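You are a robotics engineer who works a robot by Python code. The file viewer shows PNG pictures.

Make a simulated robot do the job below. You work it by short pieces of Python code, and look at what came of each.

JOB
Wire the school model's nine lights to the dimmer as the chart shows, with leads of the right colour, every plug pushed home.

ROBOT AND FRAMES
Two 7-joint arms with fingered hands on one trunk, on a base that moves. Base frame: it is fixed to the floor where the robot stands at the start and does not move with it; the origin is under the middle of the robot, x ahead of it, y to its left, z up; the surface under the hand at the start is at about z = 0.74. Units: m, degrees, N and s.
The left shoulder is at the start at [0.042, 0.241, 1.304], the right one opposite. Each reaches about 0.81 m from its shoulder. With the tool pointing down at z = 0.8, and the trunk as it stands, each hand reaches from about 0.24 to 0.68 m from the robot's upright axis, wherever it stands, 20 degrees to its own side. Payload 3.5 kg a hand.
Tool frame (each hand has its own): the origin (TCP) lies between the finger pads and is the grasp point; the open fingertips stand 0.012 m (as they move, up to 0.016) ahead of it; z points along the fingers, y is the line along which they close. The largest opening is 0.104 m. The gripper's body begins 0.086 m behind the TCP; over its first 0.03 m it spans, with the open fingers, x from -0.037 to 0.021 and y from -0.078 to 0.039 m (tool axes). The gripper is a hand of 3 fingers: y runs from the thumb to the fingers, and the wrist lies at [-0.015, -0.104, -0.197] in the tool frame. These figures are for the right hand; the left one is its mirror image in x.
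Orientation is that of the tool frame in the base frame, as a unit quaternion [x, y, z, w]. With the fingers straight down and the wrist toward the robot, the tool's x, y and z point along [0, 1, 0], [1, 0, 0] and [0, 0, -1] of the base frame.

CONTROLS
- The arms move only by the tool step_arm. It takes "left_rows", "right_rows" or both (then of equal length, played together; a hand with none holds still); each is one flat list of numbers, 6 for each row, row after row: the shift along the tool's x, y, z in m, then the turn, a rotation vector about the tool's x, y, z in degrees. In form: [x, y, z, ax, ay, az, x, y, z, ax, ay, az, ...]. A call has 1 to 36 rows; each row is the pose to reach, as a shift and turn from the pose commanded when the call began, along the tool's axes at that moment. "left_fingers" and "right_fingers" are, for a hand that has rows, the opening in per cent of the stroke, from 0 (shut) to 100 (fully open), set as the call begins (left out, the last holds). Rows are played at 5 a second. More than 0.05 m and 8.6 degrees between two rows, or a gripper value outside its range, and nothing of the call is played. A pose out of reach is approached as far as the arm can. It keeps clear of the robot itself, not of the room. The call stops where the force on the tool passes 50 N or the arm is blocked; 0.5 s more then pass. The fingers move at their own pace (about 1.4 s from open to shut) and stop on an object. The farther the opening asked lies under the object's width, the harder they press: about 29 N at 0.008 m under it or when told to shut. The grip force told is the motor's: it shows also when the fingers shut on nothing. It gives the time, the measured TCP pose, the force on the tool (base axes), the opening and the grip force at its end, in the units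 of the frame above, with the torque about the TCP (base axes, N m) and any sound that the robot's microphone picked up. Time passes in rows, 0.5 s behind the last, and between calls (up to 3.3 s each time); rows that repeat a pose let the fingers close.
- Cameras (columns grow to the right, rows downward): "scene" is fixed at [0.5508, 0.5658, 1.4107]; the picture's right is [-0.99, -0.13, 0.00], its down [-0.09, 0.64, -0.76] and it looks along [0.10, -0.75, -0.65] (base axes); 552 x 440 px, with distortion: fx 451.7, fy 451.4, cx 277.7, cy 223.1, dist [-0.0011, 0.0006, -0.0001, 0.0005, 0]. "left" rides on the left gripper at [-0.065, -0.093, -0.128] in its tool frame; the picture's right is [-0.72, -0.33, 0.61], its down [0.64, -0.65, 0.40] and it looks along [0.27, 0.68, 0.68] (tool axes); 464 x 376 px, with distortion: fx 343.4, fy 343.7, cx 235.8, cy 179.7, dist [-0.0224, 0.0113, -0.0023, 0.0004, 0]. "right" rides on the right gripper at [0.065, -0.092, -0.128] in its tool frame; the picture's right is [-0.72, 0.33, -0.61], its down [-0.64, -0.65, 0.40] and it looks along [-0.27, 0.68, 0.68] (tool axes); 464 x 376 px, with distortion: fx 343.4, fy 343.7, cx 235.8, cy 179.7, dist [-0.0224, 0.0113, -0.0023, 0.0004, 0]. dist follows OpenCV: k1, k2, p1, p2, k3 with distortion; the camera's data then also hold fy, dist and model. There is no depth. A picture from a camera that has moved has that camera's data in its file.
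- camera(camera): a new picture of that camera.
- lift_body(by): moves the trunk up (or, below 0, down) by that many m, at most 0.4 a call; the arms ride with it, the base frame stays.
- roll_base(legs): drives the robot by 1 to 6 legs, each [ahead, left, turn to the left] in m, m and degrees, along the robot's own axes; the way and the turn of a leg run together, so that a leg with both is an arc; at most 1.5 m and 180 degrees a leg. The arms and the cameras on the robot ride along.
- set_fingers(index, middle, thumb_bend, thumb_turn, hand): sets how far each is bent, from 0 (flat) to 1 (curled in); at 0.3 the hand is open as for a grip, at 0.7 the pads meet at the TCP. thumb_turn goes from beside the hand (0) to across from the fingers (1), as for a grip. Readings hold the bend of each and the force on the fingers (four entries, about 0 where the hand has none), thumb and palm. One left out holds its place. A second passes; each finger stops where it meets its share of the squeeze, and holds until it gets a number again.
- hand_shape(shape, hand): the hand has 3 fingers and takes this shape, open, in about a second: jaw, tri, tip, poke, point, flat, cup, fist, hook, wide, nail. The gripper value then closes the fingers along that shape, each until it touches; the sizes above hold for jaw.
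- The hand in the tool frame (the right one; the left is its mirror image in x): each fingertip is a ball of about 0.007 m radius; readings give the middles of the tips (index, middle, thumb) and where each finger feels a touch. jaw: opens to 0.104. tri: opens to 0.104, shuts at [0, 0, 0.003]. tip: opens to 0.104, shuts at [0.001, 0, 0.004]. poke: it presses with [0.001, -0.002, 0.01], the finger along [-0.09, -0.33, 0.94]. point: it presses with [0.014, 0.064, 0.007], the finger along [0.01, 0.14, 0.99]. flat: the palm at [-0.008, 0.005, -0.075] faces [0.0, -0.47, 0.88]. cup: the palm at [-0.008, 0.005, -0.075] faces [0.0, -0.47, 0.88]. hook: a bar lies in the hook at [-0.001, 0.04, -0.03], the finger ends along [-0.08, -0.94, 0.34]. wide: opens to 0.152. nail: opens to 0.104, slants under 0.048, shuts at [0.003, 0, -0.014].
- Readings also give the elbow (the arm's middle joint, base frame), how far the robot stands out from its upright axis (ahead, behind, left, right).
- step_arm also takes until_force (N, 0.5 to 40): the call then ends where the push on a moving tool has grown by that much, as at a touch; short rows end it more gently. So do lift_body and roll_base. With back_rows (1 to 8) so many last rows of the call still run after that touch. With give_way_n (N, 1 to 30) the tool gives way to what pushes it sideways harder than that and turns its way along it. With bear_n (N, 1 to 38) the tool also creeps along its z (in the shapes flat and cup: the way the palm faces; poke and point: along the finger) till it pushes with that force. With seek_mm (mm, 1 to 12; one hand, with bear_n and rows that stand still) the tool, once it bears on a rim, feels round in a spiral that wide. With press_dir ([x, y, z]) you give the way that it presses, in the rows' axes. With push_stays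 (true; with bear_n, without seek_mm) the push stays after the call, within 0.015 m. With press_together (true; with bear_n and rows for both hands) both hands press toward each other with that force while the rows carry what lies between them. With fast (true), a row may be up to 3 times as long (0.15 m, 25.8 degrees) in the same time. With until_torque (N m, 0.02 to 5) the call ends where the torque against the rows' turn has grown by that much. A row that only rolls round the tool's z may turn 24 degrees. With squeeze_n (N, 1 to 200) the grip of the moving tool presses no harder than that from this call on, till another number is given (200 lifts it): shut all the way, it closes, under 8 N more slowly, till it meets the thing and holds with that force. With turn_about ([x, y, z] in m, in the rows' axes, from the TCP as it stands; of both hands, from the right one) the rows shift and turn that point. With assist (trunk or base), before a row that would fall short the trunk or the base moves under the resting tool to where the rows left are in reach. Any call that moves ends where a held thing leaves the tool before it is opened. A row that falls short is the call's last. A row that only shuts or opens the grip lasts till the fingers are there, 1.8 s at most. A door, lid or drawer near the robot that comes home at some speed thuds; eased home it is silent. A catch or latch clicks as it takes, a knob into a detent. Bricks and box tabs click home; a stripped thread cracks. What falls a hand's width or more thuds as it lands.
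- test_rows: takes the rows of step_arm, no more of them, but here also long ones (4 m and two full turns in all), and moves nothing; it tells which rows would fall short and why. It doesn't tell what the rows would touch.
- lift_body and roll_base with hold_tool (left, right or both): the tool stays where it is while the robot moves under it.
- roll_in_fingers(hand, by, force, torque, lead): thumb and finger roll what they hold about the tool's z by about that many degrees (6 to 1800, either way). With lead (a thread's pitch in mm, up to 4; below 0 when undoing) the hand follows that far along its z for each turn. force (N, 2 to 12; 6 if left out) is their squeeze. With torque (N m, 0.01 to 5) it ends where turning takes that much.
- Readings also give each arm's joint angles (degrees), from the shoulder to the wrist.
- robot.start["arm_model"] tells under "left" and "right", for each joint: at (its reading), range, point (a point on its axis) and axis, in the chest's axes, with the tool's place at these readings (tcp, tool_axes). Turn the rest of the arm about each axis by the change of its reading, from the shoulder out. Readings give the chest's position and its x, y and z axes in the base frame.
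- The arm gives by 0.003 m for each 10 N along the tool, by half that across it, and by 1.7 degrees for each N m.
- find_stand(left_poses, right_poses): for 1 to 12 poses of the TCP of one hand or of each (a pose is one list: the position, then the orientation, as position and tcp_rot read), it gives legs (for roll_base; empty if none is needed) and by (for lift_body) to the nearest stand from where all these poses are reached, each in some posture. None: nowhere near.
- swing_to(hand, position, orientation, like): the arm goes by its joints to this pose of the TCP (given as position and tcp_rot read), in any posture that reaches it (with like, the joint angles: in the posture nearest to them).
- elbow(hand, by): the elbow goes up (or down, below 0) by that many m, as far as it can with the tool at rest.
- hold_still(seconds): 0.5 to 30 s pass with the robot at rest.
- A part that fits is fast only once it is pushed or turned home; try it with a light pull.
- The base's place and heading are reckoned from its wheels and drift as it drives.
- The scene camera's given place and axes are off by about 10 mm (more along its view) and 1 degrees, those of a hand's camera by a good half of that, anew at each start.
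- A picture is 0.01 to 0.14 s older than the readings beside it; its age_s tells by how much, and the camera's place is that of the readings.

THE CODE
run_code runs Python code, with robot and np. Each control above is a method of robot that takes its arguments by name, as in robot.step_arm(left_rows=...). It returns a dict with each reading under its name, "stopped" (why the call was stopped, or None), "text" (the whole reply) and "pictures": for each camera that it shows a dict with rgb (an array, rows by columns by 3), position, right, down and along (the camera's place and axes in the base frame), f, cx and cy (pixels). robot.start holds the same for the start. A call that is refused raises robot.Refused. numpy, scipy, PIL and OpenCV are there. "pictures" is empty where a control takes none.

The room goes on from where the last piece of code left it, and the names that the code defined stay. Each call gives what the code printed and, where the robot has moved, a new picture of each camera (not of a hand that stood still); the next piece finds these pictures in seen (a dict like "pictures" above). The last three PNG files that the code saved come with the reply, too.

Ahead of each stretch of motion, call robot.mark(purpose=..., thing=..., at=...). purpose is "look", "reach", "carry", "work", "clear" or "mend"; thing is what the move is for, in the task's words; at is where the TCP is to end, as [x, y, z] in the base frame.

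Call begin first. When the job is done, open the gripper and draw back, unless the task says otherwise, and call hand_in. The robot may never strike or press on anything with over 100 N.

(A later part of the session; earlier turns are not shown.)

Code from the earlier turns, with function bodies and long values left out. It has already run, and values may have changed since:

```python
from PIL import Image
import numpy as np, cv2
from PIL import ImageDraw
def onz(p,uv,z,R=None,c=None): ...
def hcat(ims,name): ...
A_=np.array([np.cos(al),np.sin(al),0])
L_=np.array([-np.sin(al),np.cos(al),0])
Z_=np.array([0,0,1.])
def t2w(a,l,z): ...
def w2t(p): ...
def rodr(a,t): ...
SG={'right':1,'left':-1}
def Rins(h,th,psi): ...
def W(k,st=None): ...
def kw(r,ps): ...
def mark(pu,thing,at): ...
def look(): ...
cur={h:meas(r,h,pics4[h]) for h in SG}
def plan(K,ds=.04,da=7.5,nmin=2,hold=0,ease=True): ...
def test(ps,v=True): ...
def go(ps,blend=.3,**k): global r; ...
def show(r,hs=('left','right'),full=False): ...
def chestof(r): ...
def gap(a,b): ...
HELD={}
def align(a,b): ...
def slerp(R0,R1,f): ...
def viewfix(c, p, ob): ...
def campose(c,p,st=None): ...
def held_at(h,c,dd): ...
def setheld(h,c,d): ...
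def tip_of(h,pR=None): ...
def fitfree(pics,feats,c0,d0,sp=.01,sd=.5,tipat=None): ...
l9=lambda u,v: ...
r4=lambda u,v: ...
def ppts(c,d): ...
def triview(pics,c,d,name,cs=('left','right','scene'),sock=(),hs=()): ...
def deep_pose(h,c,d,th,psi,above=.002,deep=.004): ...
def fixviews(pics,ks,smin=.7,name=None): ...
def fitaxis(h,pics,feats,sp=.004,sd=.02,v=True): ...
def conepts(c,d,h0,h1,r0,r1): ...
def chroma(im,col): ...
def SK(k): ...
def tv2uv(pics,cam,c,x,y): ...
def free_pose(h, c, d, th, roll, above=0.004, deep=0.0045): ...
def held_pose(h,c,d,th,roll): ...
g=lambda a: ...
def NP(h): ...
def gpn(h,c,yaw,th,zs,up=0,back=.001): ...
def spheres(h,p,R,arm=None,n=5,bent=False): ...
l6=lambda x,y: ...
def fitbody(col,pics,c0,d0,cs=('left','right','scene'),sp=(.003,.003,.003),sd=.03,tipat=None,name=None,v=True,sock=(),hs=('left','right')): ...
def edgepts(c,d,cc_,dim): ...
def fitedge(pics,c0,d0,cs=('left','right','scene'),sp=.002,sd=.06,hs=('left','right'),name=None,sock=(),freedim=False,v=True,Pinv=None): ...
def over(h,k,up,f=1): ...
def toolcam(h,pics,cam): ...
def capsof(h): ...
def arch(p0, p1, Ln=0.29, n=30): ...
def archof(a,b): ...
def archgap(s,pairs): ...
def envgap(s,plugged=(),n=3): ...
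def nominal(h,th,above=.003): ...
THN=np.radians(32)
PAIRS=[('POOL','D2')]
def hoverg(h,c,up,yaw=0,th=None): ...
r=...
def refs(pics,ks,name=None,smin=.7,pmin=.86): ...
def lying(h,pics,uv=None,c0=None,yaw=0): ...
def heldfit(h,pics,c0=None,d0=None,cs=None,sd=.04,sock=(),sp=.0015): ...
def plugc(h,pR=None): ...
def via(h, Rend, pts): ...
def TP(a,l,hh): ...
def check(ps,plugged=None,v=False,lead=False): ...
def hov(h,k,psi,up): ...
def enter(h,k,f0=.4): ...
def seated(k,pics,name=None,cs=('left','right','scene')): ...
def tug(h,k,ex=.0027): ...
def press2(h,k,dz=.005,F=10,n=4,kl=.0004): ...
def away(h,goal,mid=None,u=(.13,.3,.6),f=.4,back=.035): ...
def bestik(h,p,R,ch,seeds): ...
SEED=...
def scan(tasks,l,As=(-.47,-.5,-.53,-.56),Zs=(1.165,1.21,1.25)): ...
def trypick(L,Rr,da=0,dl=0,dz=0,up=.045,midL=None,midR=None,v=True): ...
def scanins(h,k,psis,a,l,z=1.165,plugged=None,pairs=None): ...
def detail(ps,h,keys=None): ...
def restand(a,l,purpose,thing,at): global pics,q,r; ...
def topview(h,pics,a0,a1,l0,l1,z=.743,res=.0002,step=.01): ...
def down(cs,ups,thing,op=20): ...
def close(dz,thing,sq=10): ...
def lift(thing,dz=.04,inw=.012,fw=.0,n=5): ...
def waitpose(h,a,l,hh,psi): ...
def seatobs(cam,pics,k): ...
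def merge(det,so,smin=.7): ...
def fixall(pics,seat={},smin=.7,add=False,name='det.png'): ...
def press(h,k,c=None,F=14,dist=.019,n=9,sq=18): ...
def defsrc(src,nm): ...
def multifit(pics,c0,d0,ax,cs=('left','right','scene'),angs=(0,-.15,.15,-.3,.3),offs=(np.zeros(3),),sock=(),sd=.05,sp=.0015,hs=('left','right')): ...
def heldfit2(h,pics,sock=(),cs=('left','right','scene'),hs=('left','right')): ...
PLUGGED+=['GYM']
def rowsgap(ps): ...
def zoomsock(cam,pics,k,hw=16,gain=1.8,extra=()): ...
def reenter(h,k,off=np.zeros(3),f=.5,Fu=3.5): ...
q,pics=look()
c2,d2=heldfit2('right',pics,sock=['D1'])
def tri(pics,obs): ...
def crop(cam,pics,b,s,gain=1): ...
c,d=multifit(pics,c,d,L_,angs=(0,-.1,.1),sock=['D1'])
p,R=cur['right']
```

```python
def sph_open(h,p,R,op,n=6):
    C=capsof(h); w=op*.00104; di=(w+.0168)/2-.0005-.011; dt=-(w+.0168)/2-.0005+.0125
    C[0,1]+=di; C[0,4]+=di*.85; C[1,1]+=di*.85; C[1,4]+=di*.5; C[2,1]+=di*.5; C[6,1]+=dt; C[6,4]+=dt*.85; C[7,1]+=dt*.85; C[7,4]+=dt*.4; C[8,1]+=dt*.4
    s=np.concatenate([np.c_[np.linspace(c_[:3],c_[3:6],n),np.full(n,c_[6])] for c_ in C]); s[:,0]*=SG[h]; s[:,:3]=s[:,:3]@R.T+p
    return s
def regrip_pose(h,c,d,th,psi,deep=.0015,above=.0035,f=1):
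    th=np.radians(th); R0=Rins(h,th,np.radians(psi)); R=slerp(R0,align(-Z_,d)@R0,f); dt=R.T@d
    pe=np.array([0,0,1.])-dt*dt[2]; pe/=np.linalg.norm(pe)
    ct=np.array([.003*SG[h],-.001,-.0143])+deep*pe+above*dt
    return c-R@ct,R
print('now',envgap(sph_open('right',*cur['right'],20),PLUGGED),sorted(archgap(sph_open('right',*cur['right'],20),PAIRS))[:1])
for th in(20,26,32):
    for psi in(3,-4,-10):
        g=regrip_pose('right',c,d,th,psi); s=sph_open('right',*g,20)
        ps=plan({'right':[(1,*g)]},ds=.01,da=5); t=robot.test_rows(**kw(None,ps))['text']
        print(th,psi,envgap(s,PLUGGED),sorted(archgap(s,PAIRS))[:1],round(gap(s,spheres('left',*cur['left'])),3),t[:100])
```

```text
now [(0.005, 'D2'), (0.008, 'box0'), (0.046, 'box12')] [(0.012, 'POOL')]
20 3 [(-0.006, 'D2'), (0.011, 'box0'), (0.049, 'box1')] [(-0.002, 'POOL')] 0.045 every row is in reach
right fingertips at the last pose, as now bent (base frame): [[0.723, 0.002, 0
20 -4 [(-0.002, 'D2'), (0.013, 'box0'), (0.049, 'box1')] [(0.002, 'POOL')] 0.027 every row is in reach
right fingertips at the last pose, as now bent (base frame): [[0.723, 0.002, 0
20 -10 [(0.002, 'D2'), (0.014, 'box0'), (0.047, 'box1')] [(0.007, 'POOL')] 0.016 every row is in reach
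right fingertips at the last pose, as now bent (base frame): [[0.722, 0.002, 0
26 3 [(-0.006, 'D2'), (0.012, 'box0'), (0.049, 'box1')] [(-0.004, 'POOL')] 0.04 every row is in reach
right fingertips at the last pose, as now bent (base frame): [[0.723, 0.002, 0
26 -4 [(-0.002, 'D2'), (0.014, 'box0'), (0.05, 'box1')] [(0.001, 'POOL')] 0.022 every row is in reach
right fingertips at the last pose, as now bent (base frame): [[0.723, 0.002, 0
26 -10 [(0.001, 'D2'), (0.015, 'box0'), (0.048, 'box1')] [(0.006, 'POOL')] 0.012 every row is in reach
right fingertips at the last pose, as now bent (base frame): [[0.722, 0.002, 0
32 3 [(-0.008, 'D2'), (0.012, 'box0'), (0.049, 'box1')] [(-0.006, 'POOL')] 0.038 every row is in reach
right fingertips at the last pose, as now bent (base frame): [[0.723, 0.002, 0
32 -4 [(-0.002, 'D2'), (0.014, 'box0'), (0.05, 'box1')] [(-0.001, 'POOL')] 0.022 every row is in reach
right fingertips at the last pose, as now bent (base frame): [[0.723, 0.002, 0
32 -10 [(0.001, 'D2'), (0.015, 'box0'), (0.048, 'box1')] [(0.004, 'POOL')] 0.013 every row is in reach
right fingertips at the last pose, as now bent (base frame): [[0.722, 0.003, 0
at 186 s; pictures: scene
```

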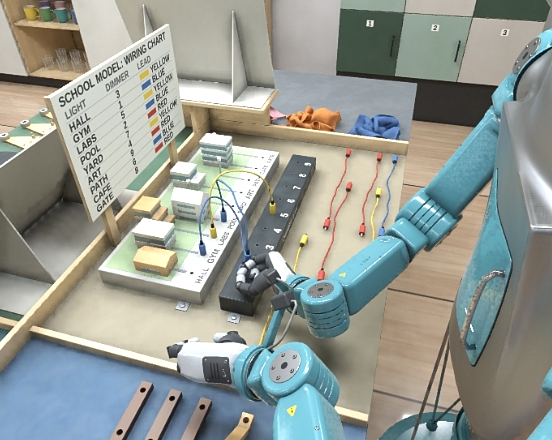

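```python
q,pics=look(); so=fixall(pics,{'right':['GYM','LABS','D5']},name=None)
c,d=multifit(pics,c,d,L_,angs=(0,-.1,.1),sock=['D1']); hcat(fitedge.ims,'a.png'); print(np.degrees(np.arccos(-d[2])))
def regrip2(h,c,d,pitch,psi,deep=.0015,above=.0035,roll=0):
    R=Rins(h,np.radians(pitch),np.radians(psi)); f=R[:,2].copy(); f[2]=0; R=rodr(f/np.linalg.norm(f),np.radians(roll))@R; dt=R.T@d
    pe=np.array([0,0,1.])-dt*dt[2]; pe/=np.linalg.norm(pe)
    ct=np.array([.003*SG[h],-.001,-.0143])+deep*pe+above*dt
    return c-R@ct,R
for pitch in(42,50):
    for psi in(0,-4,-8):
        g=regrip2('right',c,d,pitch,psi); s=sph_open('right',*g,19)
        print(pitch,psi,(g[1].T@d).round(2),envgap(s,PLUGGED),sorted(archgap(s,PAIRS))[:1],round(gap(s,spheres('left',*cur['left'])),3))
```

```text
right GYM off [ 1.7 -1.8] d [-0.02   0.021 -1.   ]
right LABS off [ 1.5 -1.9] d [-0.002 -0.    -1.   ]
right D5 off [ 1.1 -1.7] d [-0.009 -0.008 -1.   ]
left ['HALL'] [0.6 0.1 0.4]
right ['HALL', 'ART', 'PATH', 'CAFE', 'GATE', 'D3', 'D4', 'GYM', 'LABS', 'D5'] [-0.6  0.6  0.1]
score 11.5 edge [('right', 6), ('scene', 7)] shift [ 0.5 -0.3 -0.2] c [0.01   0.22   0.7992] d [-0.335  0.072 -0.94 ] tip [0.0027 0.2215 0.7786] rms 0.18 
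20.0312147843916
42 0 [-0.92 -0.07  0.38] [(-0.004, 'D2'), (0.016, 'box0'), (0.05, 'box1')] [(-0.003, 'POOL')] 0.035
42 -4 [-0.93 -0.05  0.38] [(-0.001, 'D2'), (0.016, 'box0'), (0.049, 'box1')] [(0.0, 'POOL')] 0.027
42 -8 [-0.93 -0.02  0.37] [(0.0, 'D2'), (0.016, 'box0'), (0.047, 'box1')] [(0.003, 'POOL')] 0.02
50 0 [-0.86 -0.07  0.5 ] [(-0.004, 'D2'), (0.017, 'box0'), (0.05, 'box1')] [(-0.004, 'POOL')] 0.025
50 -4 [-0.86 -0.05  0.5 ] [(-0.002, 'D2'), (0.017, 'box0'), (0.049, 'box1')] [(-0.001, 'POOL')] 0.018
50 -8 [-0.87 -0.02  0.5 ] [(0.001, 'D2'), (0.017, 'box0'), (0.047, 'box1')] [(0.002, 'POOL')] 0.013
at 186 s; pictures: a.png
```

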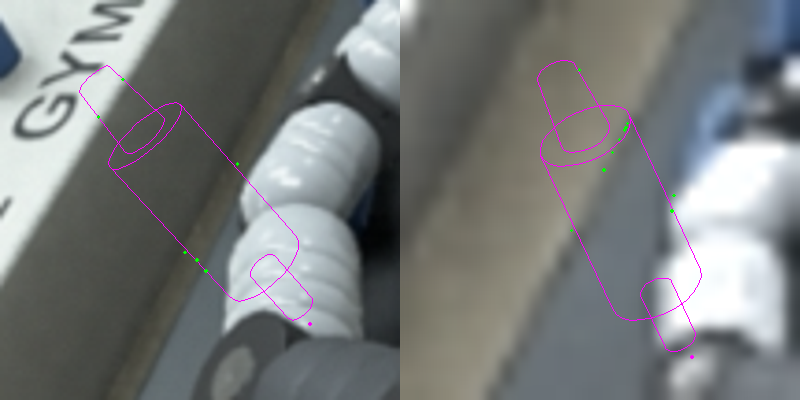

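```python
hcat([crop('right',pics,(110,0,410,300),2.4,1.3),crop('scene',pics,(180,180,300,300),6)],'a.png'); show(q)
```

```text
Traceback (most recent call last):
  File "code135", line 1, in <module>
    hcat([crop('right',pics,(110,0,410,300),2.4,1.3),crop('scene',pics,(180,180,300,300),6)],'a.png'); show(q)
                                                                                                       ~~~~^^^
  File "code20", line 40, in show
    print('t',r['t'],'stopped',r['stopped'],[l for l in r['text'].split('\n') if 'sound' in l or 'click' in l or 'heard' in l])
              ~^^^^^
KeyError: 't'
at 186 s; pictures: a.png
```

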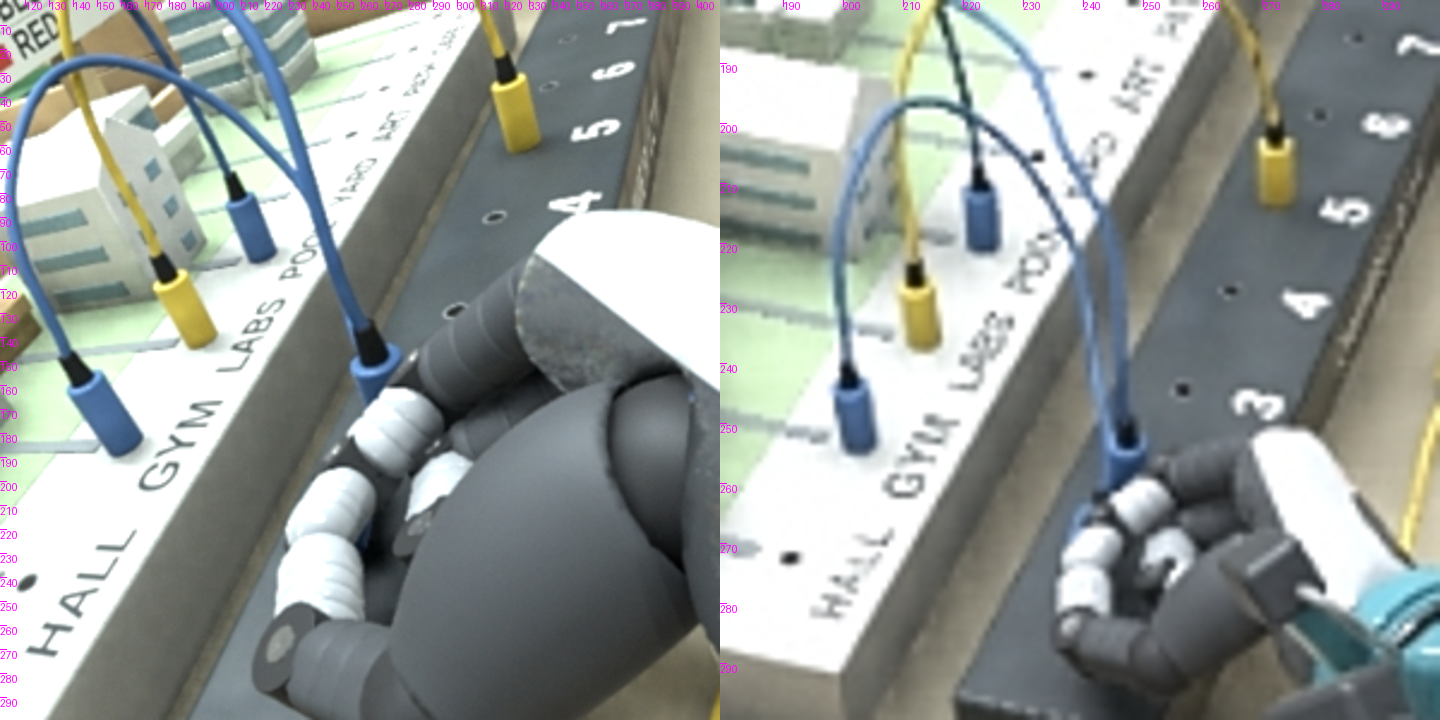

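```python
for cam,uv in(('scene',(239.3,265)),('scene',(243.3,258)),('scene',(242.5,250)),('right',(262,222))):
    print(cam,uv,[w2t(onz(pics[cam],uv,z,*campose(cam,pics[cam]))[0]).round(3).tolist() for z in(.782,.79,.80,.815,.83)])
hcat([crop('right',pics,(220,110,310,250),5,2),crop('scene',pics,(225,235,265,290),13,1.1)],'a.png')
s=spheres('right',*cur['right'],n=2,bent=True); print(np.c_[w2t(s[:18,:3]),s[:18,3]].round(4))
```

```text
scene (239.3, 265) [[0.013, 0.182, 0.782], [0.009, 0.189, 0.79], [0.005, 0.199, 0.8], [-0.001, 0.213, 0.815], [-0.007, 0.227, 0.83]]
scene (243.3, 258) [[0.012, 0.161, 0.782], [0.008, 0.169, 0.79], [0.004, 0.178, 0.8], [-0.002, 0.193, 0.815], [-0.008, 0.207, 0.83]]
scene (242.5, 250) [[0.021, 0.139, 0.782], [0.018, 0.147, 0.79], [0.014, 0.157, 0.8], [0.007, 0.172, 0.815], [0.001, 0.187, 0.83]]
right (262, 222) [[-0.003, 0.205, 0.782], [-0.008, 0.212, 0.79], [-0.015, 0.22, 0.8], [-0.025, 0.233, 0.815], [-0.035, 0.246, 0.83]]
[[-0.0059  0.2171  0.801   0.0073]
 [-0.0073  0.1981  0.7995  0.0073]
 [-0.0073  0.1981  0.7995  0.0075]
 [-0.0233  0.1798  0.8099  0.0075]
 [-0.0233  0.1798  0.8099  0.0085]
 [-0.0531  0.1885  0.832   0.0085]
 [-0.0637  0.1906  0.8116  0.0085]
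 [-0.0254  0.1945  0.7946  0.0085]
 [-0.0254  0.1945  0.7946  0.008 ]
 [-0.0358  0.2203  0.8017  0.008 ]
 [-0.0358  0.2203  0.8017  0.007 ]
 [-0.0506  0.2223  0.8105  0.007 ]
 [-0.0072  0.23    0.8005  0.0078]
 [-0.013   0.2488  0.8013  0.0078]
 [-0.013   0.2488  0.8013  0.009 ]
 [-0.0379  0.2559  0.8152  0.009 ]
 [-0.0379  0.2559  0.8152  0.015 ]
 [-0.07    0.2577  0.8362  0.015 ]]
at 186 s; pictures: a.png
```

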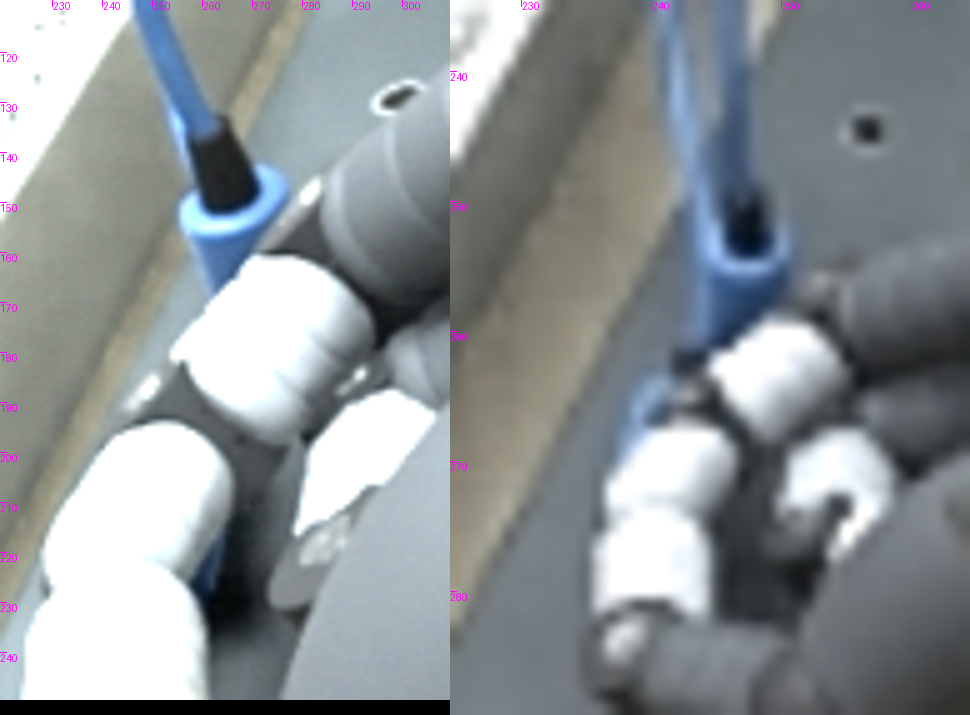

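```python
p,R=cur['right']; Rw=Rins('right',np.radians(40),np.radians(35)); wp=t2w(-.115,.0,.83)
K={'right':[(.22,p+.022*Z_-.014*A_+.002*L_,R),(.5,t2w(-.075,.17,.85),slerp(R,Rw,.3)),(1,wp,Rw)]}
ps=plan(K,ds=.035,da=8,nmin=12); check(ps)
if test(ps):
    mark('mend','draw back from the slipped blue plug',wp); go(ps); show(r,full=True)
    q,pics=look(); crop('scene',pics,(200,220,280,300),10).save('a.png')
```

```text
15 rows; hand gap 0.067 joint margin 3.9
    right env [((0.01, 0), 'D2'), ((0.011, 0), 'box0'), ((0.049, 0), 'box12')] arch [((0.015, 0), 'POOL'), ((0.102, 12), 'LABS')]
15 rows: every row is in reach
t 189.4 stopped None []
  left tcp [-0.02    0.3982  0.8415] cur [-0.02    0.3996  0.8441] F [-0.6, -0.7, 0.0] T [-0.01, -0.01, -0.01] w 0.0181 g 0.1 ff [0.1, 0.0, 0.0, 0.1, 0.1, 0.1]
      tips [-0.0015, 0.017, -0.013] [-0.0028, -0.0177, -0.0148] touch None
      q [51.3, 52.0, -78.9, 121.1, -7.2, -51.7, 141.5] elbow [-0.307  0.737  1.012]
  right tcp [-0.1141  0.0015  0.8307] cur [-0.1147  0.0004  0.8302] F [-0.3, 0.1, -0.3] T [0.01, -0.01, 0.01] w 0.0001 g 11.9 ff [0.0, 0.0, 0.0, 0.1, 0.1, 0.1]
      tips [0.0044, 0.0028, -0.0149] [0.0012, -0.0069, -0.0151] touch None
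      q [-2.0, 67.3, -40.4, 138.1, -26.4, -67.2, 153.9] elbow [-0.449 -0.23   1.026]
at 189 s; pictures: scene, right, a.png
```

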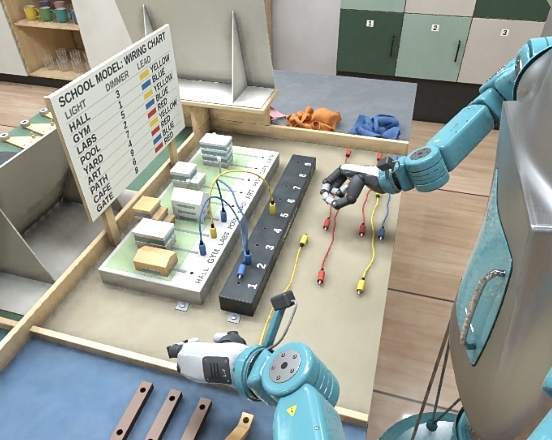

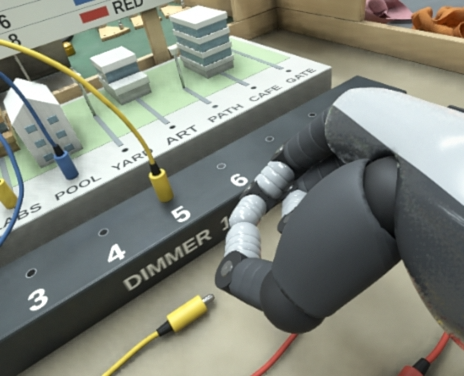

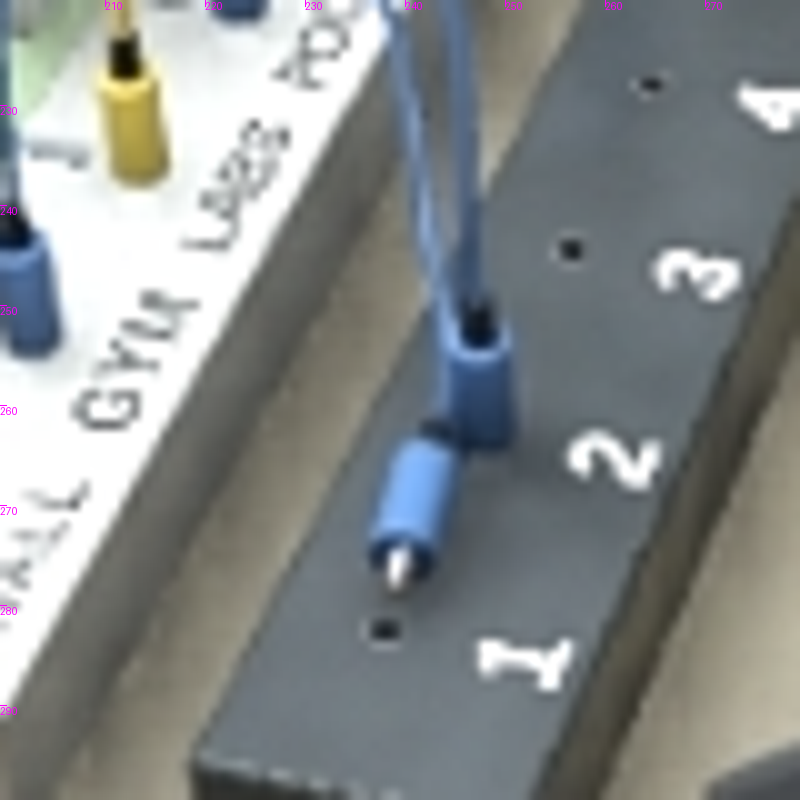

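```python
ZD=W('D1')[2]
def lyingon(cams_,pics,c0,d0,z,sp=.003,hs=('left','right')):
    c0=np.r_[c0[:2],z]
    for i in range(3):
        c0,d0=fitedge(pics,c0,d0,cs=cams_,sd=.1,Pinv=np.diag([1/sp,1/sp,1/.0003]),v=(i==2),hs=hs); d0[2]=0; d0/=np.linalg.norm(d0); c0[2]=z
    return c0,d0
c0=onz(pics['scene'],(240.2,269.5),ZD+.0063,*campose('scene',pics['scene']))[0]
c,d=lyingon(('scene',),pics,c0,rodr(Z_,.15)@L_,ZD+.0063); hcat(fitedge.ims,'a.png')
yaw=np.arctan2(np.cross(L_,d)[2],L_@d); print(np.degrees(yaw))
for th in(-20,-10,0,10,20,32):
  for back in(-.002,.002):
    g=gpn('left',c,yaw,np.radians(th),ZD,-.002,back); s=sph_open('left',*g,18)
    m,qq,pts=bestik('left',*g,chestof(r),SEED['left']+[np.radians(r['left_joint angles'])])
    print(th,back,round(m),np.degrees(qq).round(),envgap(s,PLUGGED),sorted(archgap(s,PAIRS))[:1],round(gap(spheres('left',*g,pts),spheres('right',*cur['right'])),3))
```

```text
edge [('scene', 35)] shift [-0.  0. -0.] c [0.0034 0.1986 0.785 ] d [-0.198  0.98   0.006] tip [-0.0009  0.2201  0.7851] rms 0.45 
11.425653038280805
-20 -0.002 28 [ 62.   5. -84.  83.  15. -70. 102.] [(0.0, 'box0'), (0.019, 'box1'), (0.019, 'D2')] [(0.035, 'POOL')] 0.139
-20 0.002 28 [ 62.   5. -84.  82.  15. -70. 102.] [(0.0, 'box0'), (0.015, 'D2'), (0.018, 'box1')] [(0.032, 'POOL')] 0.137
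-10 -0.002 23 [ 68.   0. -88.  77.  21. -77.  99.] [(0.0, 'box0'), (0.019, 'box1'), (0.019, 'D2')] [(0.026, 'POOL')] 0.124
-10 0.002 22 [ 68.  -1. -88.  76.  21. -77.  99.] [(0.0, 'box0'), (0.015, 'D2'), (0.018, 'box1')] [(0.023, 'POOL')] 0.121
0 -0.002 17 [ 71.  -6. -92.  69.  26. -83.  94.] [(0.001, 'box0'), (0.019, 'box1'), (0.019, 'D2')] [(0.013, 'POOL')] 0.106
0 0.002 16 [ 71.  -7. -92.  68.  26. -82.  94.] [(0.001, 'box0'), (0.015, 'D2'), (0.018, 'box1')] [(0.009, 'POOL')] 0.103
10 -0.002 9 [ 71. -14. -90.  58.  25. -88.  86.] [(0.001, 'box0'), (0.019, 'box1'), (0.019, 'D2')] [(-0.001, 'POOL')] 0.089
10 0.002 8 [ 71. -15. -90.  56.  25. -88.  85.] [(0.001, 'box0'), (0.015, 'D2'), (0.018, 'box1')] [(-0.005, 'POOL')] 0.087
20 -0.002 -3 [ 71. -23. -91.  42.  24. -90.  77.] [(0.001, 'box0'), (0.018, 'box1'), (0.019, 'D2')] [(-0.015, 'POOL')] 0.075
20 0.002 -19 [ 70. -23. -90.  40.  24. -89.  76.] [(0.001, 'box0'), (0.015, 'D2'), (0.018, 'box1')] [(-0.017, 'POOL')] 0.073
32 -0.002 -106 [ 69. -23. -90.  30.  19. -96.  68.] [(0.001, 'box0'), (0.014, 'D2'), (0.018, 'box1')] [(-0.014, 'POOL')] 0.062
32 0.002 -125 [ 65. -23. -77.  28.   4. -96.  64.] [(0.001, 'box0'), (0.011, 'D2'), (0.017, 'box1')] [(-0.017, 'POOL')] 0.06
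at 189 s; pictures: a.png
```

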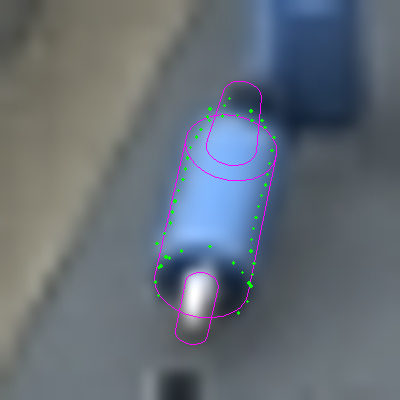

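```python
for (a,l,yw) in[(-.005,.25,0),(-.005,.25,-15),(-.015,.245,-25),(-.015,.255,-10),(-.01,.24,-35)]:
  for th in(26,32):
    cc=t2w(a,l,ZD+.0063); g=gpn('left',cc,np.radians(yw),np.radians(th),ZD,-.002,.003); s=sph_open('left',*g,18)
    m,qq,pts=bestik('left',*g,chestof(r),SEED['left']+[np.radians([71,-6,-92,69,26,-83,94])])
    print((a,l,yw),th,round(m),np.degrees(qq).round(),envgap(s,PLUGGED),sorted(archgap(s,PAIRS))[:1],round(gap(spheres('left',*g,pts),spheres('right',*cur['right'])),3))
HELD['left']=nominal('left',THN)
scanins('left','D1',(30,45,60,75,90),-.469,.28)
```

```text
(-0.005, 0.25, 0) 26 13 [ 72. -10. -95.  65.  24. -94.  72.] [(0.001, 'box0'), (0.024, 'box1'), (0.035, 'D2')] [(0.024, 'POOL')] 0.101
(-0.005, 0.25, 0) 32 9 [ 71. -14. -95.  58.  21. -97.  68.] [(0.001, 'box0'), (0.024, 'box1'), (0.028, 'D2')] [(0.017, 'POOL')] 0.088
(-0.005, 0.25, -15) 26 20 [ 71.  -3. -95.  76.  19. -88.  63.] [(0.001, 'box0'), (0.027, 'box1'), (0.03, 'D2')] [(0.024, 'POOL')] 0.118
(-0.005, 0.25, -15) 32 17 [ 70.  -6. -96.  72.  17. -92.  60.] [(0.001, 'box0'), (0.023, 'D2'), (0.027, 'box1')] [(0.018, 'POOL')] 0.101
(-0.015, 0.245, -25) 26 24 [ 70.   1. -95.  83.  17. -84.  57.] [(0.001, 'box0'), (0.026, 'D2'), (0.039, 'box12')] [(0.019, 'POOL')] 0.126
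(-0.015, 0.245, -25) 32 21 [ 69.  -2. -96.  80.  14. -88.  55.] [(0.001, 'box0'), (0.02, 'D2'), (0.039, 'box12')] [(0.015, 'POOL')] 0.109
(-0.015, 0.255, -10) 26 20 [ 71.  -3. -96.  77.  21. -92.  68.] [(0.001, 'box0'), (0.034, 'box1'), (0.035, 'D2')] [(0.029, 'POOL')] 0.11
(-0.015, 0.255, -10) 32 16 [ 71.  -7. -97.  72.  19. -95.  65.] [(0.001, 'box0'), (0.028, 'D2'), (0.033, 'box1')] [(0.024, 'POOL')] 0.094
(-0.01, 0.24, -35) 26 27 [ 70.   4. -94.  86.  16. -77.  49.] [(0.001, 'box0'), (0.02, 'D2'), (0.038, 'box1')] [(0.015, 'POOL')] 0.143
(-0.01, 0.24, -35) 32 25 [ 69.   2. -96.  84.  12. -81.  48.] [(0.001, 'box0'), (0.016, 'D2'), (0.038, 'box1')] [(0.012, 'POOL')] 0.126
left D1 30 margin 13 [ 23. -10. -54.  78. -56. -70. 144.] [(0.004, 'box0'), (0.026, 'D2'), (0.042, 'box12'), (0.046, 'box1')] [(0.036, 'POOL'), (0.141, 'LABS')]
left D1 45 margin 21 [ 22.  -2. -52.  87. -46. -57. 132.] [(0.004, 'box0'), (0.034, 'D2'), (0.039, 'box1'), (0.042, 'box12')] [(0.043, 'POOL'), (0.144, 'LABS')]
left D1 60 margin 29 [ 25.   6. -52.  91. -29. -45. 120.] [(0.004, 'box0'), (0.034, 'box1'), (0.041, 'D2'), (0.042, 'box12')] [(0.05, 'POOL'), (0.142, 'LABS')]
left D1 75 margin 39 [ 33.  16. -58.  91.  -9. -33. 111.] [(0.004, 'box0'), (0.028, 'box1'), (0.042, 'box12'), (0.044, 'D2')] [(0.053, 'POOL'), (0.136, 'LABS')]
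left D1 90 margin 46 [ 49.  23. -74.  85.  12. -18. 106.] [(0.005, 'box0'), (0.024, 'box1'), (0.042, 'box12'), (0.047, 'D2')] [(0.055, 'POOL'), (0.128, 'LABS')]
at 189 s; pictures: none, as the robot has not moved
```

```python
g=gpn('left',c,yaw,np.radians(-3),ZD,.03,.001); p,R=cur['left']
K={'left':[(.6,t2w(-.005,.27,.845),slerp(R,g[1],.75)),(1,*g)]}
ps=plan(K,ds=.035,da=8,nmin=10); check(ps)
if test(ps):
    mark('mend','slipped blue plug',g[0]); go(ps); show(r,('left',),full=True)
    q,pics=look(); so=fixall(pics,{'left':['D2']},name='det.png')
    c1,d1=lyingon(('left','scene'),pics,c,d,ZD+.0063); hcat(fitedge.ims+[o['im'] for o in so['left'].values() if o],'a.png')
```

```text
11 rows; hand gap 0.118 joint margin 5.9
    left env [((0.018, 10), 'D2'), ((0.033, 10), 'box0'), ((0.044, 10), 'box1')] arch [((0.019, 10), 'POOL'), ((0.097, 10), 'LABS')]
11 rows: every row is in reach
t 192.2 stopped None []
  left tcp [0.004  0.1989 0.8026] cur [0.0035 0.1993 0.8034] F [-0.1, -0.8, -0.4] T [0.0, 0.0, -0.03] w 0.0181 g 0.0 ff [0.1, 0.1, 0.1, 0.0, 0.0, 0.1]
      tips [-0.0015, 0.017, -0.013] [-0.0028, -0.0177, -0.0148] touch None
      q [75.0, -4.5, -91.1, 73.9, 29.6, -83.8, 96.2] elbow [-0.178  0.468  1.039]
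left D2 off [1.2 1.4] d [ 0.01  -0.014 -1.   ]
left ['HALL', 'D2'] [-0.5 -1.2 -1.1]
right ['YARD', 'ART', 'PATH', 'CAFE', 'GATE', 'D3', 'D4', 'D6', 'D7', 'D8'] [-0.9  0.7  0.3]
edge [('left', 33), ('scene', 28)] shift [ 0.  -0.   0.2] c [0.0034 0.1983 0.7852] d [-0.163  0.986 -0.018] tip [-0.0002  0.22    0.7848] rms 0.5
at 192 s; pictures: scene, left, det.png, a.png
```

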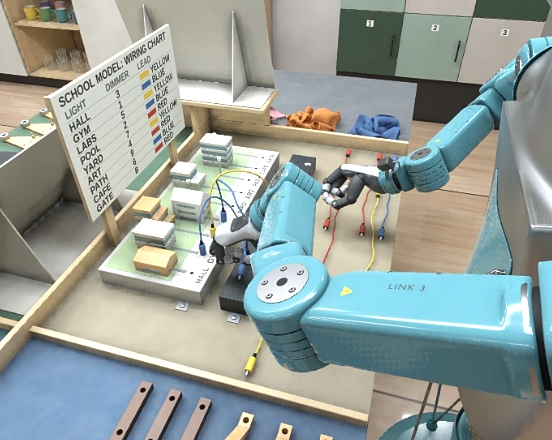

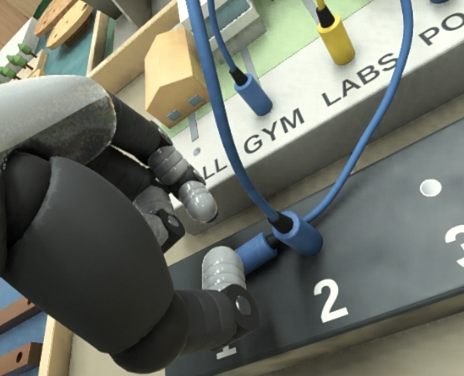

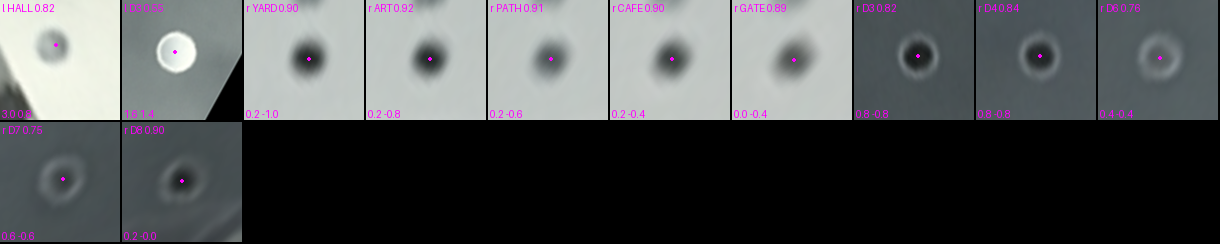

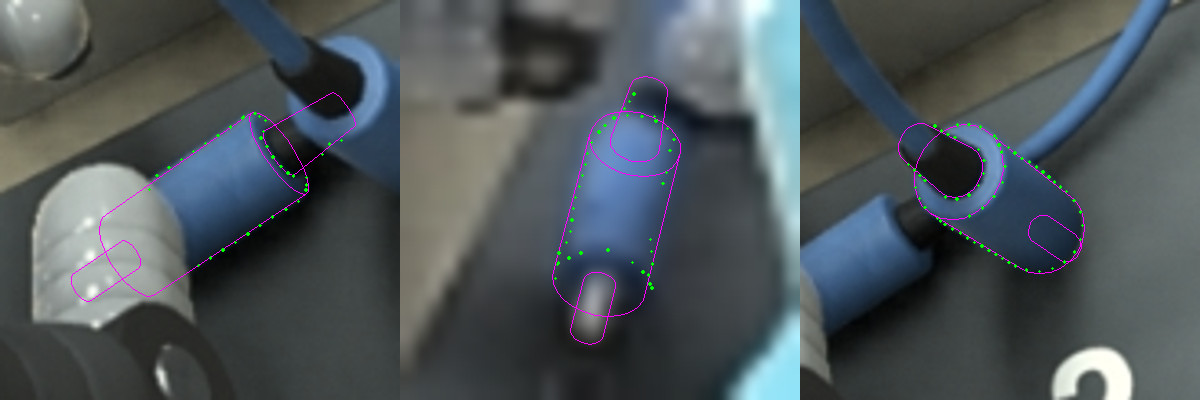

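```python
ce=c1+.001*A_+.001*L_; y1=np.arctan2(np.cross(L_,d1)[2],L_@d1)
g=gpn('left',ce,y1,np.radians(-3),ZD,-.004,.002)
ps=plan({'left':[(.5,g[0]+.014*Z_,g[1]),(1,*g)]},ds=.007,nmin=6,ease=False)
mark('mend','slipped blue plug',g[0]); go(ps,blend=0,until_force=3); show(r,('left',))
```

```text
t 194.4 stopped stopped in row 7 (left hand): the force on the tool changed by as much as was asked; the commanded pose now lies on the row's line, as far along as the tool got []
  left tcp [0.0058 0.1975 0.7727] cur [0.0048 0.1987 0.7727] F [0.6, 0.0, 2.1] T [-0.02, -0.02, 0.0] w 0.0176 g 0.0 ff [1.2, 0.1, 0.0, 0.1, 0.0, 0.1]
      tips [-0.0025, 0.0168, -0.0132] [-0.0028, -0.0177, -0.0148] touch [[-0.0039, 0.0143, -0.007], None, None]
at 194 s; pictures: scene, left
```

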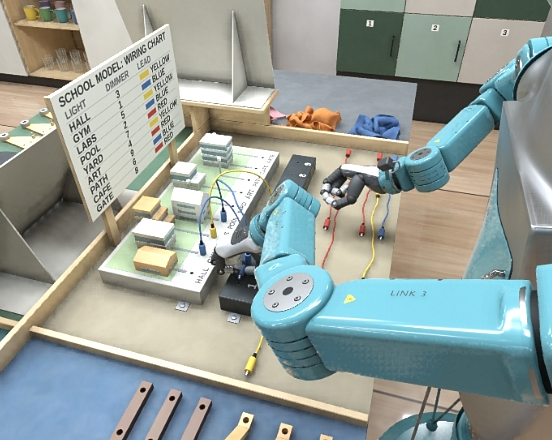

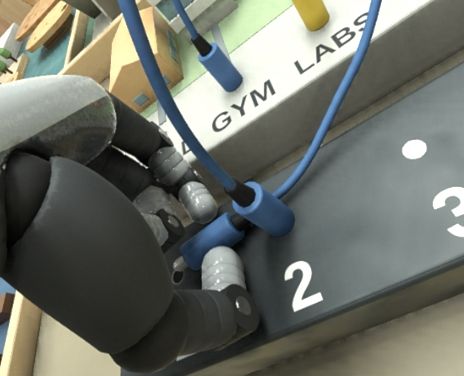

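```python
ps={'left':[(cur['left'][0]-.0015*Z_,cur['left'][1])]*4}
mark('mend','slipped blue plug',ps['left'][-1][0]); go(ps,blend=0,squeeze_n=7,left_fingers=0); show(r,('left',))
q,pics=look(); so=fixall(pics,{'left':['D2','GYM']},name=None)
HELD['left']=nominal('left',np.radians(-3),.002)
c,d=heldfit2('left',pics,cs=('left',)); hcat(fitedge.ims,'a.png')
```

```text
t 195.6 stopped None []
  left tcp [0.0057 0.1986 0.772 ] cur [0.0048 0.1987 0.7712] F [0.3, 1.3, 3.2] T [0.0, -0.05, 0.05] w 0.0095 g 7.4 ff [8.4, 0.1, 0.1, 0.1, 4.7, 0.1]
      tips [-0.0037, 0.0107, -0.0134] [-0.003, -0.0125, -0.016] touch [[-0.0042, 0.0094, -0.0107], None, [-0.0029, -0.0073, -0.0155]]
left D2 off [-0.6 -0.5] d [ 0.022 -0.008 -1.   ]
left GYM off [ 3.7 -0.1] d [-0.055  0.024 -0.998]
left ['D2', 'GYM'] [ 3.3  1.4 -3.7]
right ['YARD', 'ART', 'PATH', 'CAFE', 'GATE', 'D3', 'D4', 'D6', 'D7', 'D8'] [-0.7  0.6  0.3]
Traceback (most recent call last):
  File "code142", line 5, in <module>
    c,d=heldfit2('left',pics,cs=('left',)); hcat(fitedge.ims,'a.png')
        ~~~~~~~~^^^^^^^^^^^^^^^^^^^^^^^^^^
  File "code124", line 17, in heldfit2
    c,d=multifit(pics,p+R@H['c'],R@H['d'],R[:,1],cs=cs,offs=(np.zeros(3),.002*R[:,2]),sock=sock,hs=hs)
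        ~~~~~~~~^^^^^^^^^^^^^^^^^^^^^^^^^^^^^^^^^^^^^^^^^^^^^^^^^^^^^^^^^^^^^^^^^^^^^^^^^^^^^^^^^^^^^^
  File "code124", line 11, in multifit
    for i in range(2): c,d=fitedge(pics,c,d,cs=cs,sd=sd,sp=sp,v=False,hs=hs)
                           ~~~~~~~^^^^^^^^^^^^^^^^^^^^^^^^^^^^^^^^^^^^^^^^^^
ValueError: could not broadcast input array from shape (5,) into shape (68,)
at 196 s; pictures: scene, left
```

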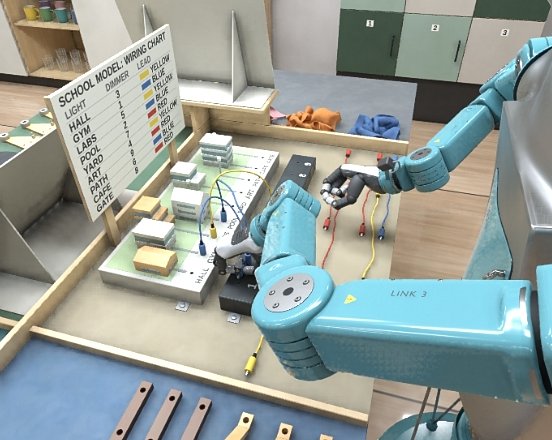

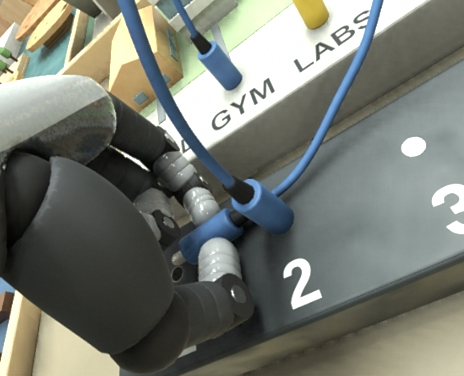

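```python
def gp(a,l,yw,th,up): return gpn('left',t2w(a,l,0),np.radians(yw),np.radians(th),ZD,up,0)
pn=w2t(cur['left'][0]+cur['left'][1]@NP('left')); print(pn)
K={'left':[(.15,*gp(pn[0],pn[1]+.002,np.degrees(y1),-3,.002)),(.5,*gp(-.003,.226,3,6,.003)),(.85,*gp(-.007,.246,-7,27,.002)),(1,*gp(-.007,.247,-8,31,-.002))]}
ps=plan(K,ds=.008,da=5,nmin=10,ease=False); check(ps)
if test(ps):
    mark('mend','slipped blue plug',ps['left'][-1][0]); go(ps,blend=0,squeeze_n=4,left_fingers=0); show(r,('left',),full=True)
    q,pics=look(); so=fixall(pics,{'left':['D2']},name='det.png')
    HELD['left']=nominal('left',np.radians(31),.002)
    c,d=heldfit2('left',pics); hcat(fitedge.ims,'a.png')
```

```text
[0.0052 0.1968 0.7856]
14 rows; hand gap 0.095 joint margin 5.9
    left env [((0.001, 13), 'box0'), ((0.015, 0), 'D2'), ((0.022, 0), 'box1')] arch [((0.015, 0), 'POOL'), ((0.093, 0), 'LABS')]
14 rows: every row is in reach
t 198.7 stopped None []
  left tcp [-0.0056  0.2559  0.7773] cur [-0.0057  0.2566  0.7754] F [0.3, 0.8, 3.5] T [-0.04, -0.01, -0.02] w 0.0081 g 4.1 ff [6.8, 0.0, 0.0, 0.0, 3.8, 0.1]
      tips [-0.0033, 0.0086, -0.0152] [-0.003, -0.0125, -0.016] touch [[-0.0032, 0.005, -0.0095], None, [-0.0021, -0.0077, -0.0153]]
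      q [69.1, -9.0, -93.2, 67.3, 17.1, -94.8, 62.6] elbow [-0.198  0.447  1.012]
left D2 off [0.2 0.5] d [ 0.007 -0.002 -1.   ]
left ['HALL', 'D2'] [ 1.5 -0.8 -0.3]
right ['YARD', 'ART', 'PATH', 'CAFE', 'GATE', 'D3', 'D4', 'D6', 'D7', 'D8'] [-0.8  0.6  0.1]
score 31.3 edge [('left', 21), ('scene', 22)] shift [-0.2  0.4  0.5] c [-0.0072  0.2466  0.785 ] d [ 0.199  0.975 -0.103] tip [-0.0028  0.2681  0.7827] rms 0.59 
   in tool [ -3.7  -0.2 -13.4] [0.798 0.061 0.599] lean 36.8
at 199 s; pictures: scene, left, det.png, a.png
```

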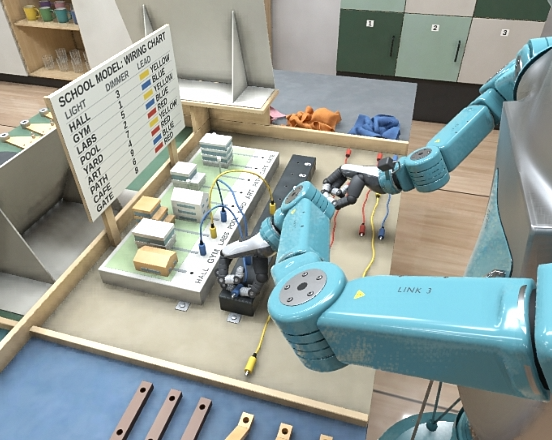

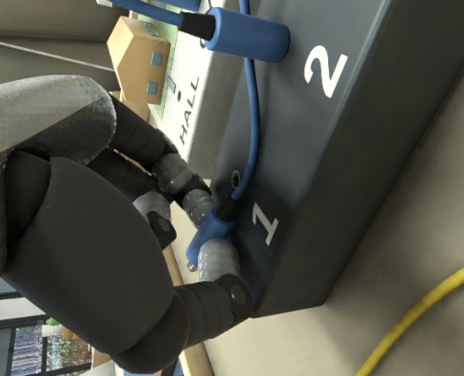

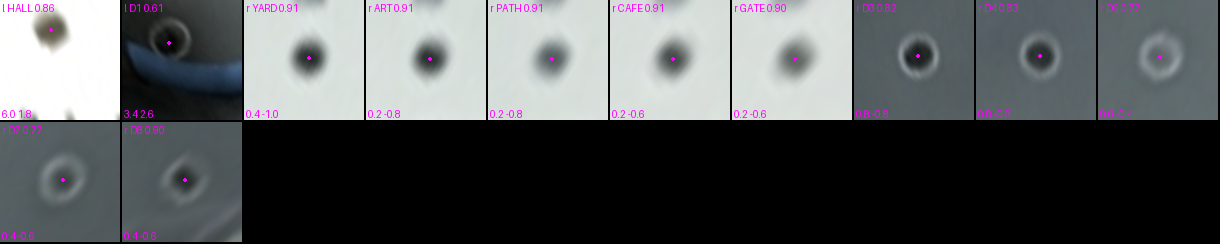

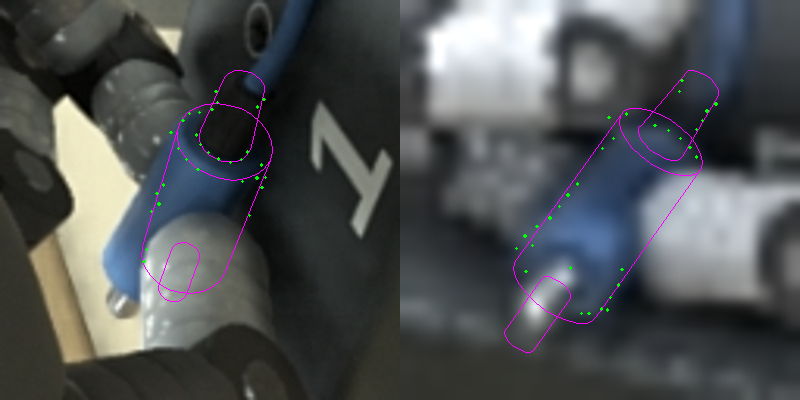

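```python
def safe_multifit(pics,c0,d0,ax,**k):
    angs=k.pop('angs',(0,-.15,.15,-.3,.3)); offs=k.pop('offs',(np.zeros(3),)); sock=k.pop('sock',()); k.setdefault('sd',.05); k.setdefault('sp',.0015); best=None
    for an in angs:
        for o in offs:
            c,d=c0+o,rodr(ax,an)@d0
            try:
                for i in range(2): c,d=fitedge(pics,c,d,v=False,**k)
            except ValueError: continue
            if best is None or fitedge.score>best[0]: best=(fitedge.score,c,d)
    print('score',round(best[0],1),end=' ')
    return fitedge(pics,best[1],best[2],sock=sock,**k)
multifit=safe_multifit
p,R=cur['left']; H=nominal('left',np.radians(15),.002)
c,d=multifit(pics,p+R@H['c'],R@H['d'],R[:,1],offs=(np.zeros(3),-.003*R[:,2],-.006*R[:,2]),cs=('left','scene')); hcat(fitedge.ims,'a.png')
print((R.T@(c-p)*1e3).round(1),(R.T@d).round(3),np.degrees(np.arcsin((R.T@d)[2])))
```

```text
score 43.8 edge [('left', 33), ('scene', 24)] shift [-0.1  0.1  0.1] c [-0.009   0.2481  0.7894] d [-0.026  0.966  0.256] tip [-0.0095  0.2694  0.7951] rms 0.66 
[ -0.3  -2.1 -16.6] [ 0.949 -0.161  0.271] 15.72578556056784
at 199 s; pictures: a.png
```

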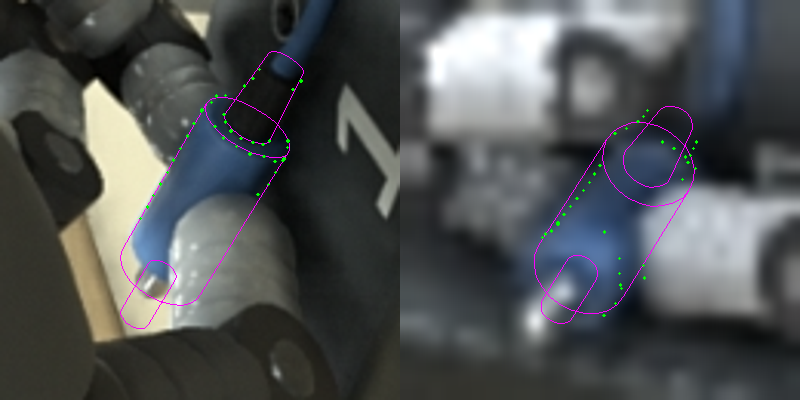

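```python
ps={'left':[cur['left']]*2}
mark('mend','regrip blue plug',cur['left'][0]); go(ps,blend=0,left_fingers=16); show(r,('left',))
q,pics=look(); so=fixall(pics,{'left':['D2']},name=None)
p,R=cur['left']; H=nominal('left',np.radians(31),.002)
c,d=multifit(pics,p+R@H['c'],R@H['d'],Z_,offs=(np.zeros(3),.003*L_,-.003*L_),cs=('left','scene'),hs=()); hcat(fitedge.ims,'a.png')
print((R.T@(c-p)*1e3).round(1),(R.T@d).round(3),np.degrees(np.arcsin((R.T@d)[2])))
```

```text
t 200.3 stopped None []
  left tcp [-0.0057  0.2554  0.7775] cur [-0.0057  0.2566  0.7754] F [-0.5, -0.2, 0.3] T [-0.03, 0.0, -0.01] w 0.0161 g 0.1 ff [0.2, 0.1, 0.1, 0.0, 0.1, 0.1]
      tips [-0.0029, 0.0134, -0.0137] [-0.0029, -0.016, -0.0152] touch None
left D2 off [0.2 0.4] d [ 0.008 -0.003 -1.   ]
left ['HALL', 'D2'] [ 1.5 -0.7 -0.3]
right ['YARD', 'ART', 'PATH', 'CAFE', 'GATE', 'D3', 'D4', 'D6', 'D7', 'D8'] [-0.8  0.7  0.4]
score 36.9 edge [('left', 26), ('scene', 26)] shift [-1.3 -0.6  2.3] c [-0.0077  0.2466  0.7861] d [0.004 0.995 0.104] tip [-0.0077  0.2685  0.7884] rms 0.67 
[ -3.2  -0.7 -14.4] [ 0.898 -0.134  0.418] 24.712431576960295
at 200 s; pictures: scene, left, a.png
```

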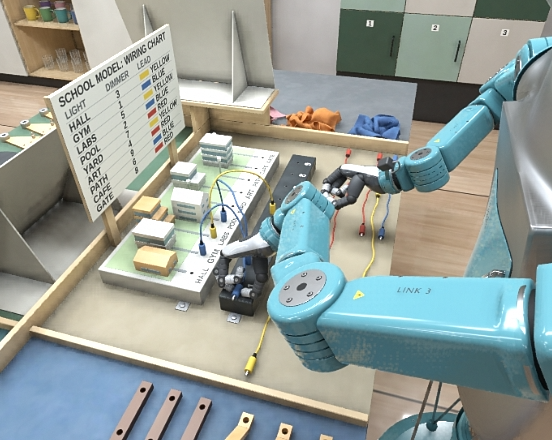

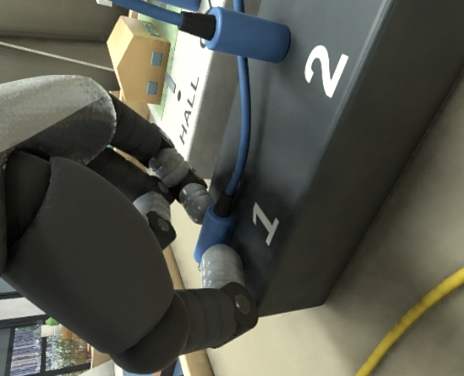

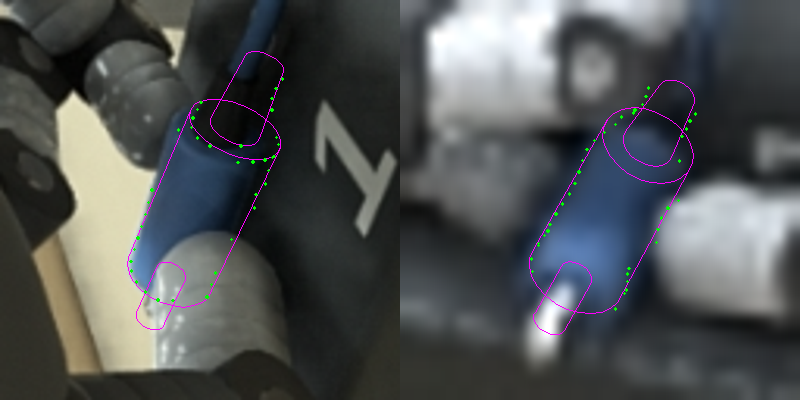

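```python
p,R=cur['left']; dd=rodr(Z_,np.radians(-6))@L_
ps={'left':[(p-.0025*dd,R),(p-.0045*dd-.001*Z_,R),(p-.0045*dd-.0025*Z_,R)]}
mark('mend','regrip blue plug',ps['left'][-1][0]); go(ps,blend=0); show(r,('left',))
ps={'left':[(cur['left'][0]-.0005*Z_,R)]*3}
go(ps,blend=0,squeeze_n=12,left_fingers=0); show(r,('left',))
q,pics=look(); crop('left',pics,(170,170,280,290),6,1.6).save('a.png')
```

```text
!! off by left [ 0.5468 -0.9648  4.1359]
t 201.3 stopped None []
  left tcp [-0.0054  0.2512  0.777 ] cur [-0.0061  0.2521  0.7729] F [0.2, 2.9, 8.6] T [-0.1, -0.01, 0.0] w 0.0157 g 0.1 ff [7.1, 0.1, 0.0, 0.0, 1.7, 0.1]
      tips [-0.0033, 0.0127, -0.015] [-0.0013, -0.0165, -0.0159] touch [[-0.0069, 0.0089, -0.0079], None, [-0.008, -0.0102, -0.0087]]
!! off by left [ 2.504  -1.0403  3.9634]
t 202.4 stopped None []
  left tcp [-0.0035  0.2514  0.7763] cur [-0.0061  0.2521  0.7724] F [1.0, 1.0, 8.6] T [-0.11, 0.04, 0.06] w 0.0107 g 12.0 ff [13.3, 0.1, 0.0, 0.0, 11.2, 0.0]
      tips [-0.0027, 0.0109, -0.0151] [-0.0022, -0.0122, -0.0156] touch [[-0.003, 0.0072, -0.0108], None, [-0.0026, -0.0068, -0.0098]]
at 202 s; pictures: scene, left, a.png
```

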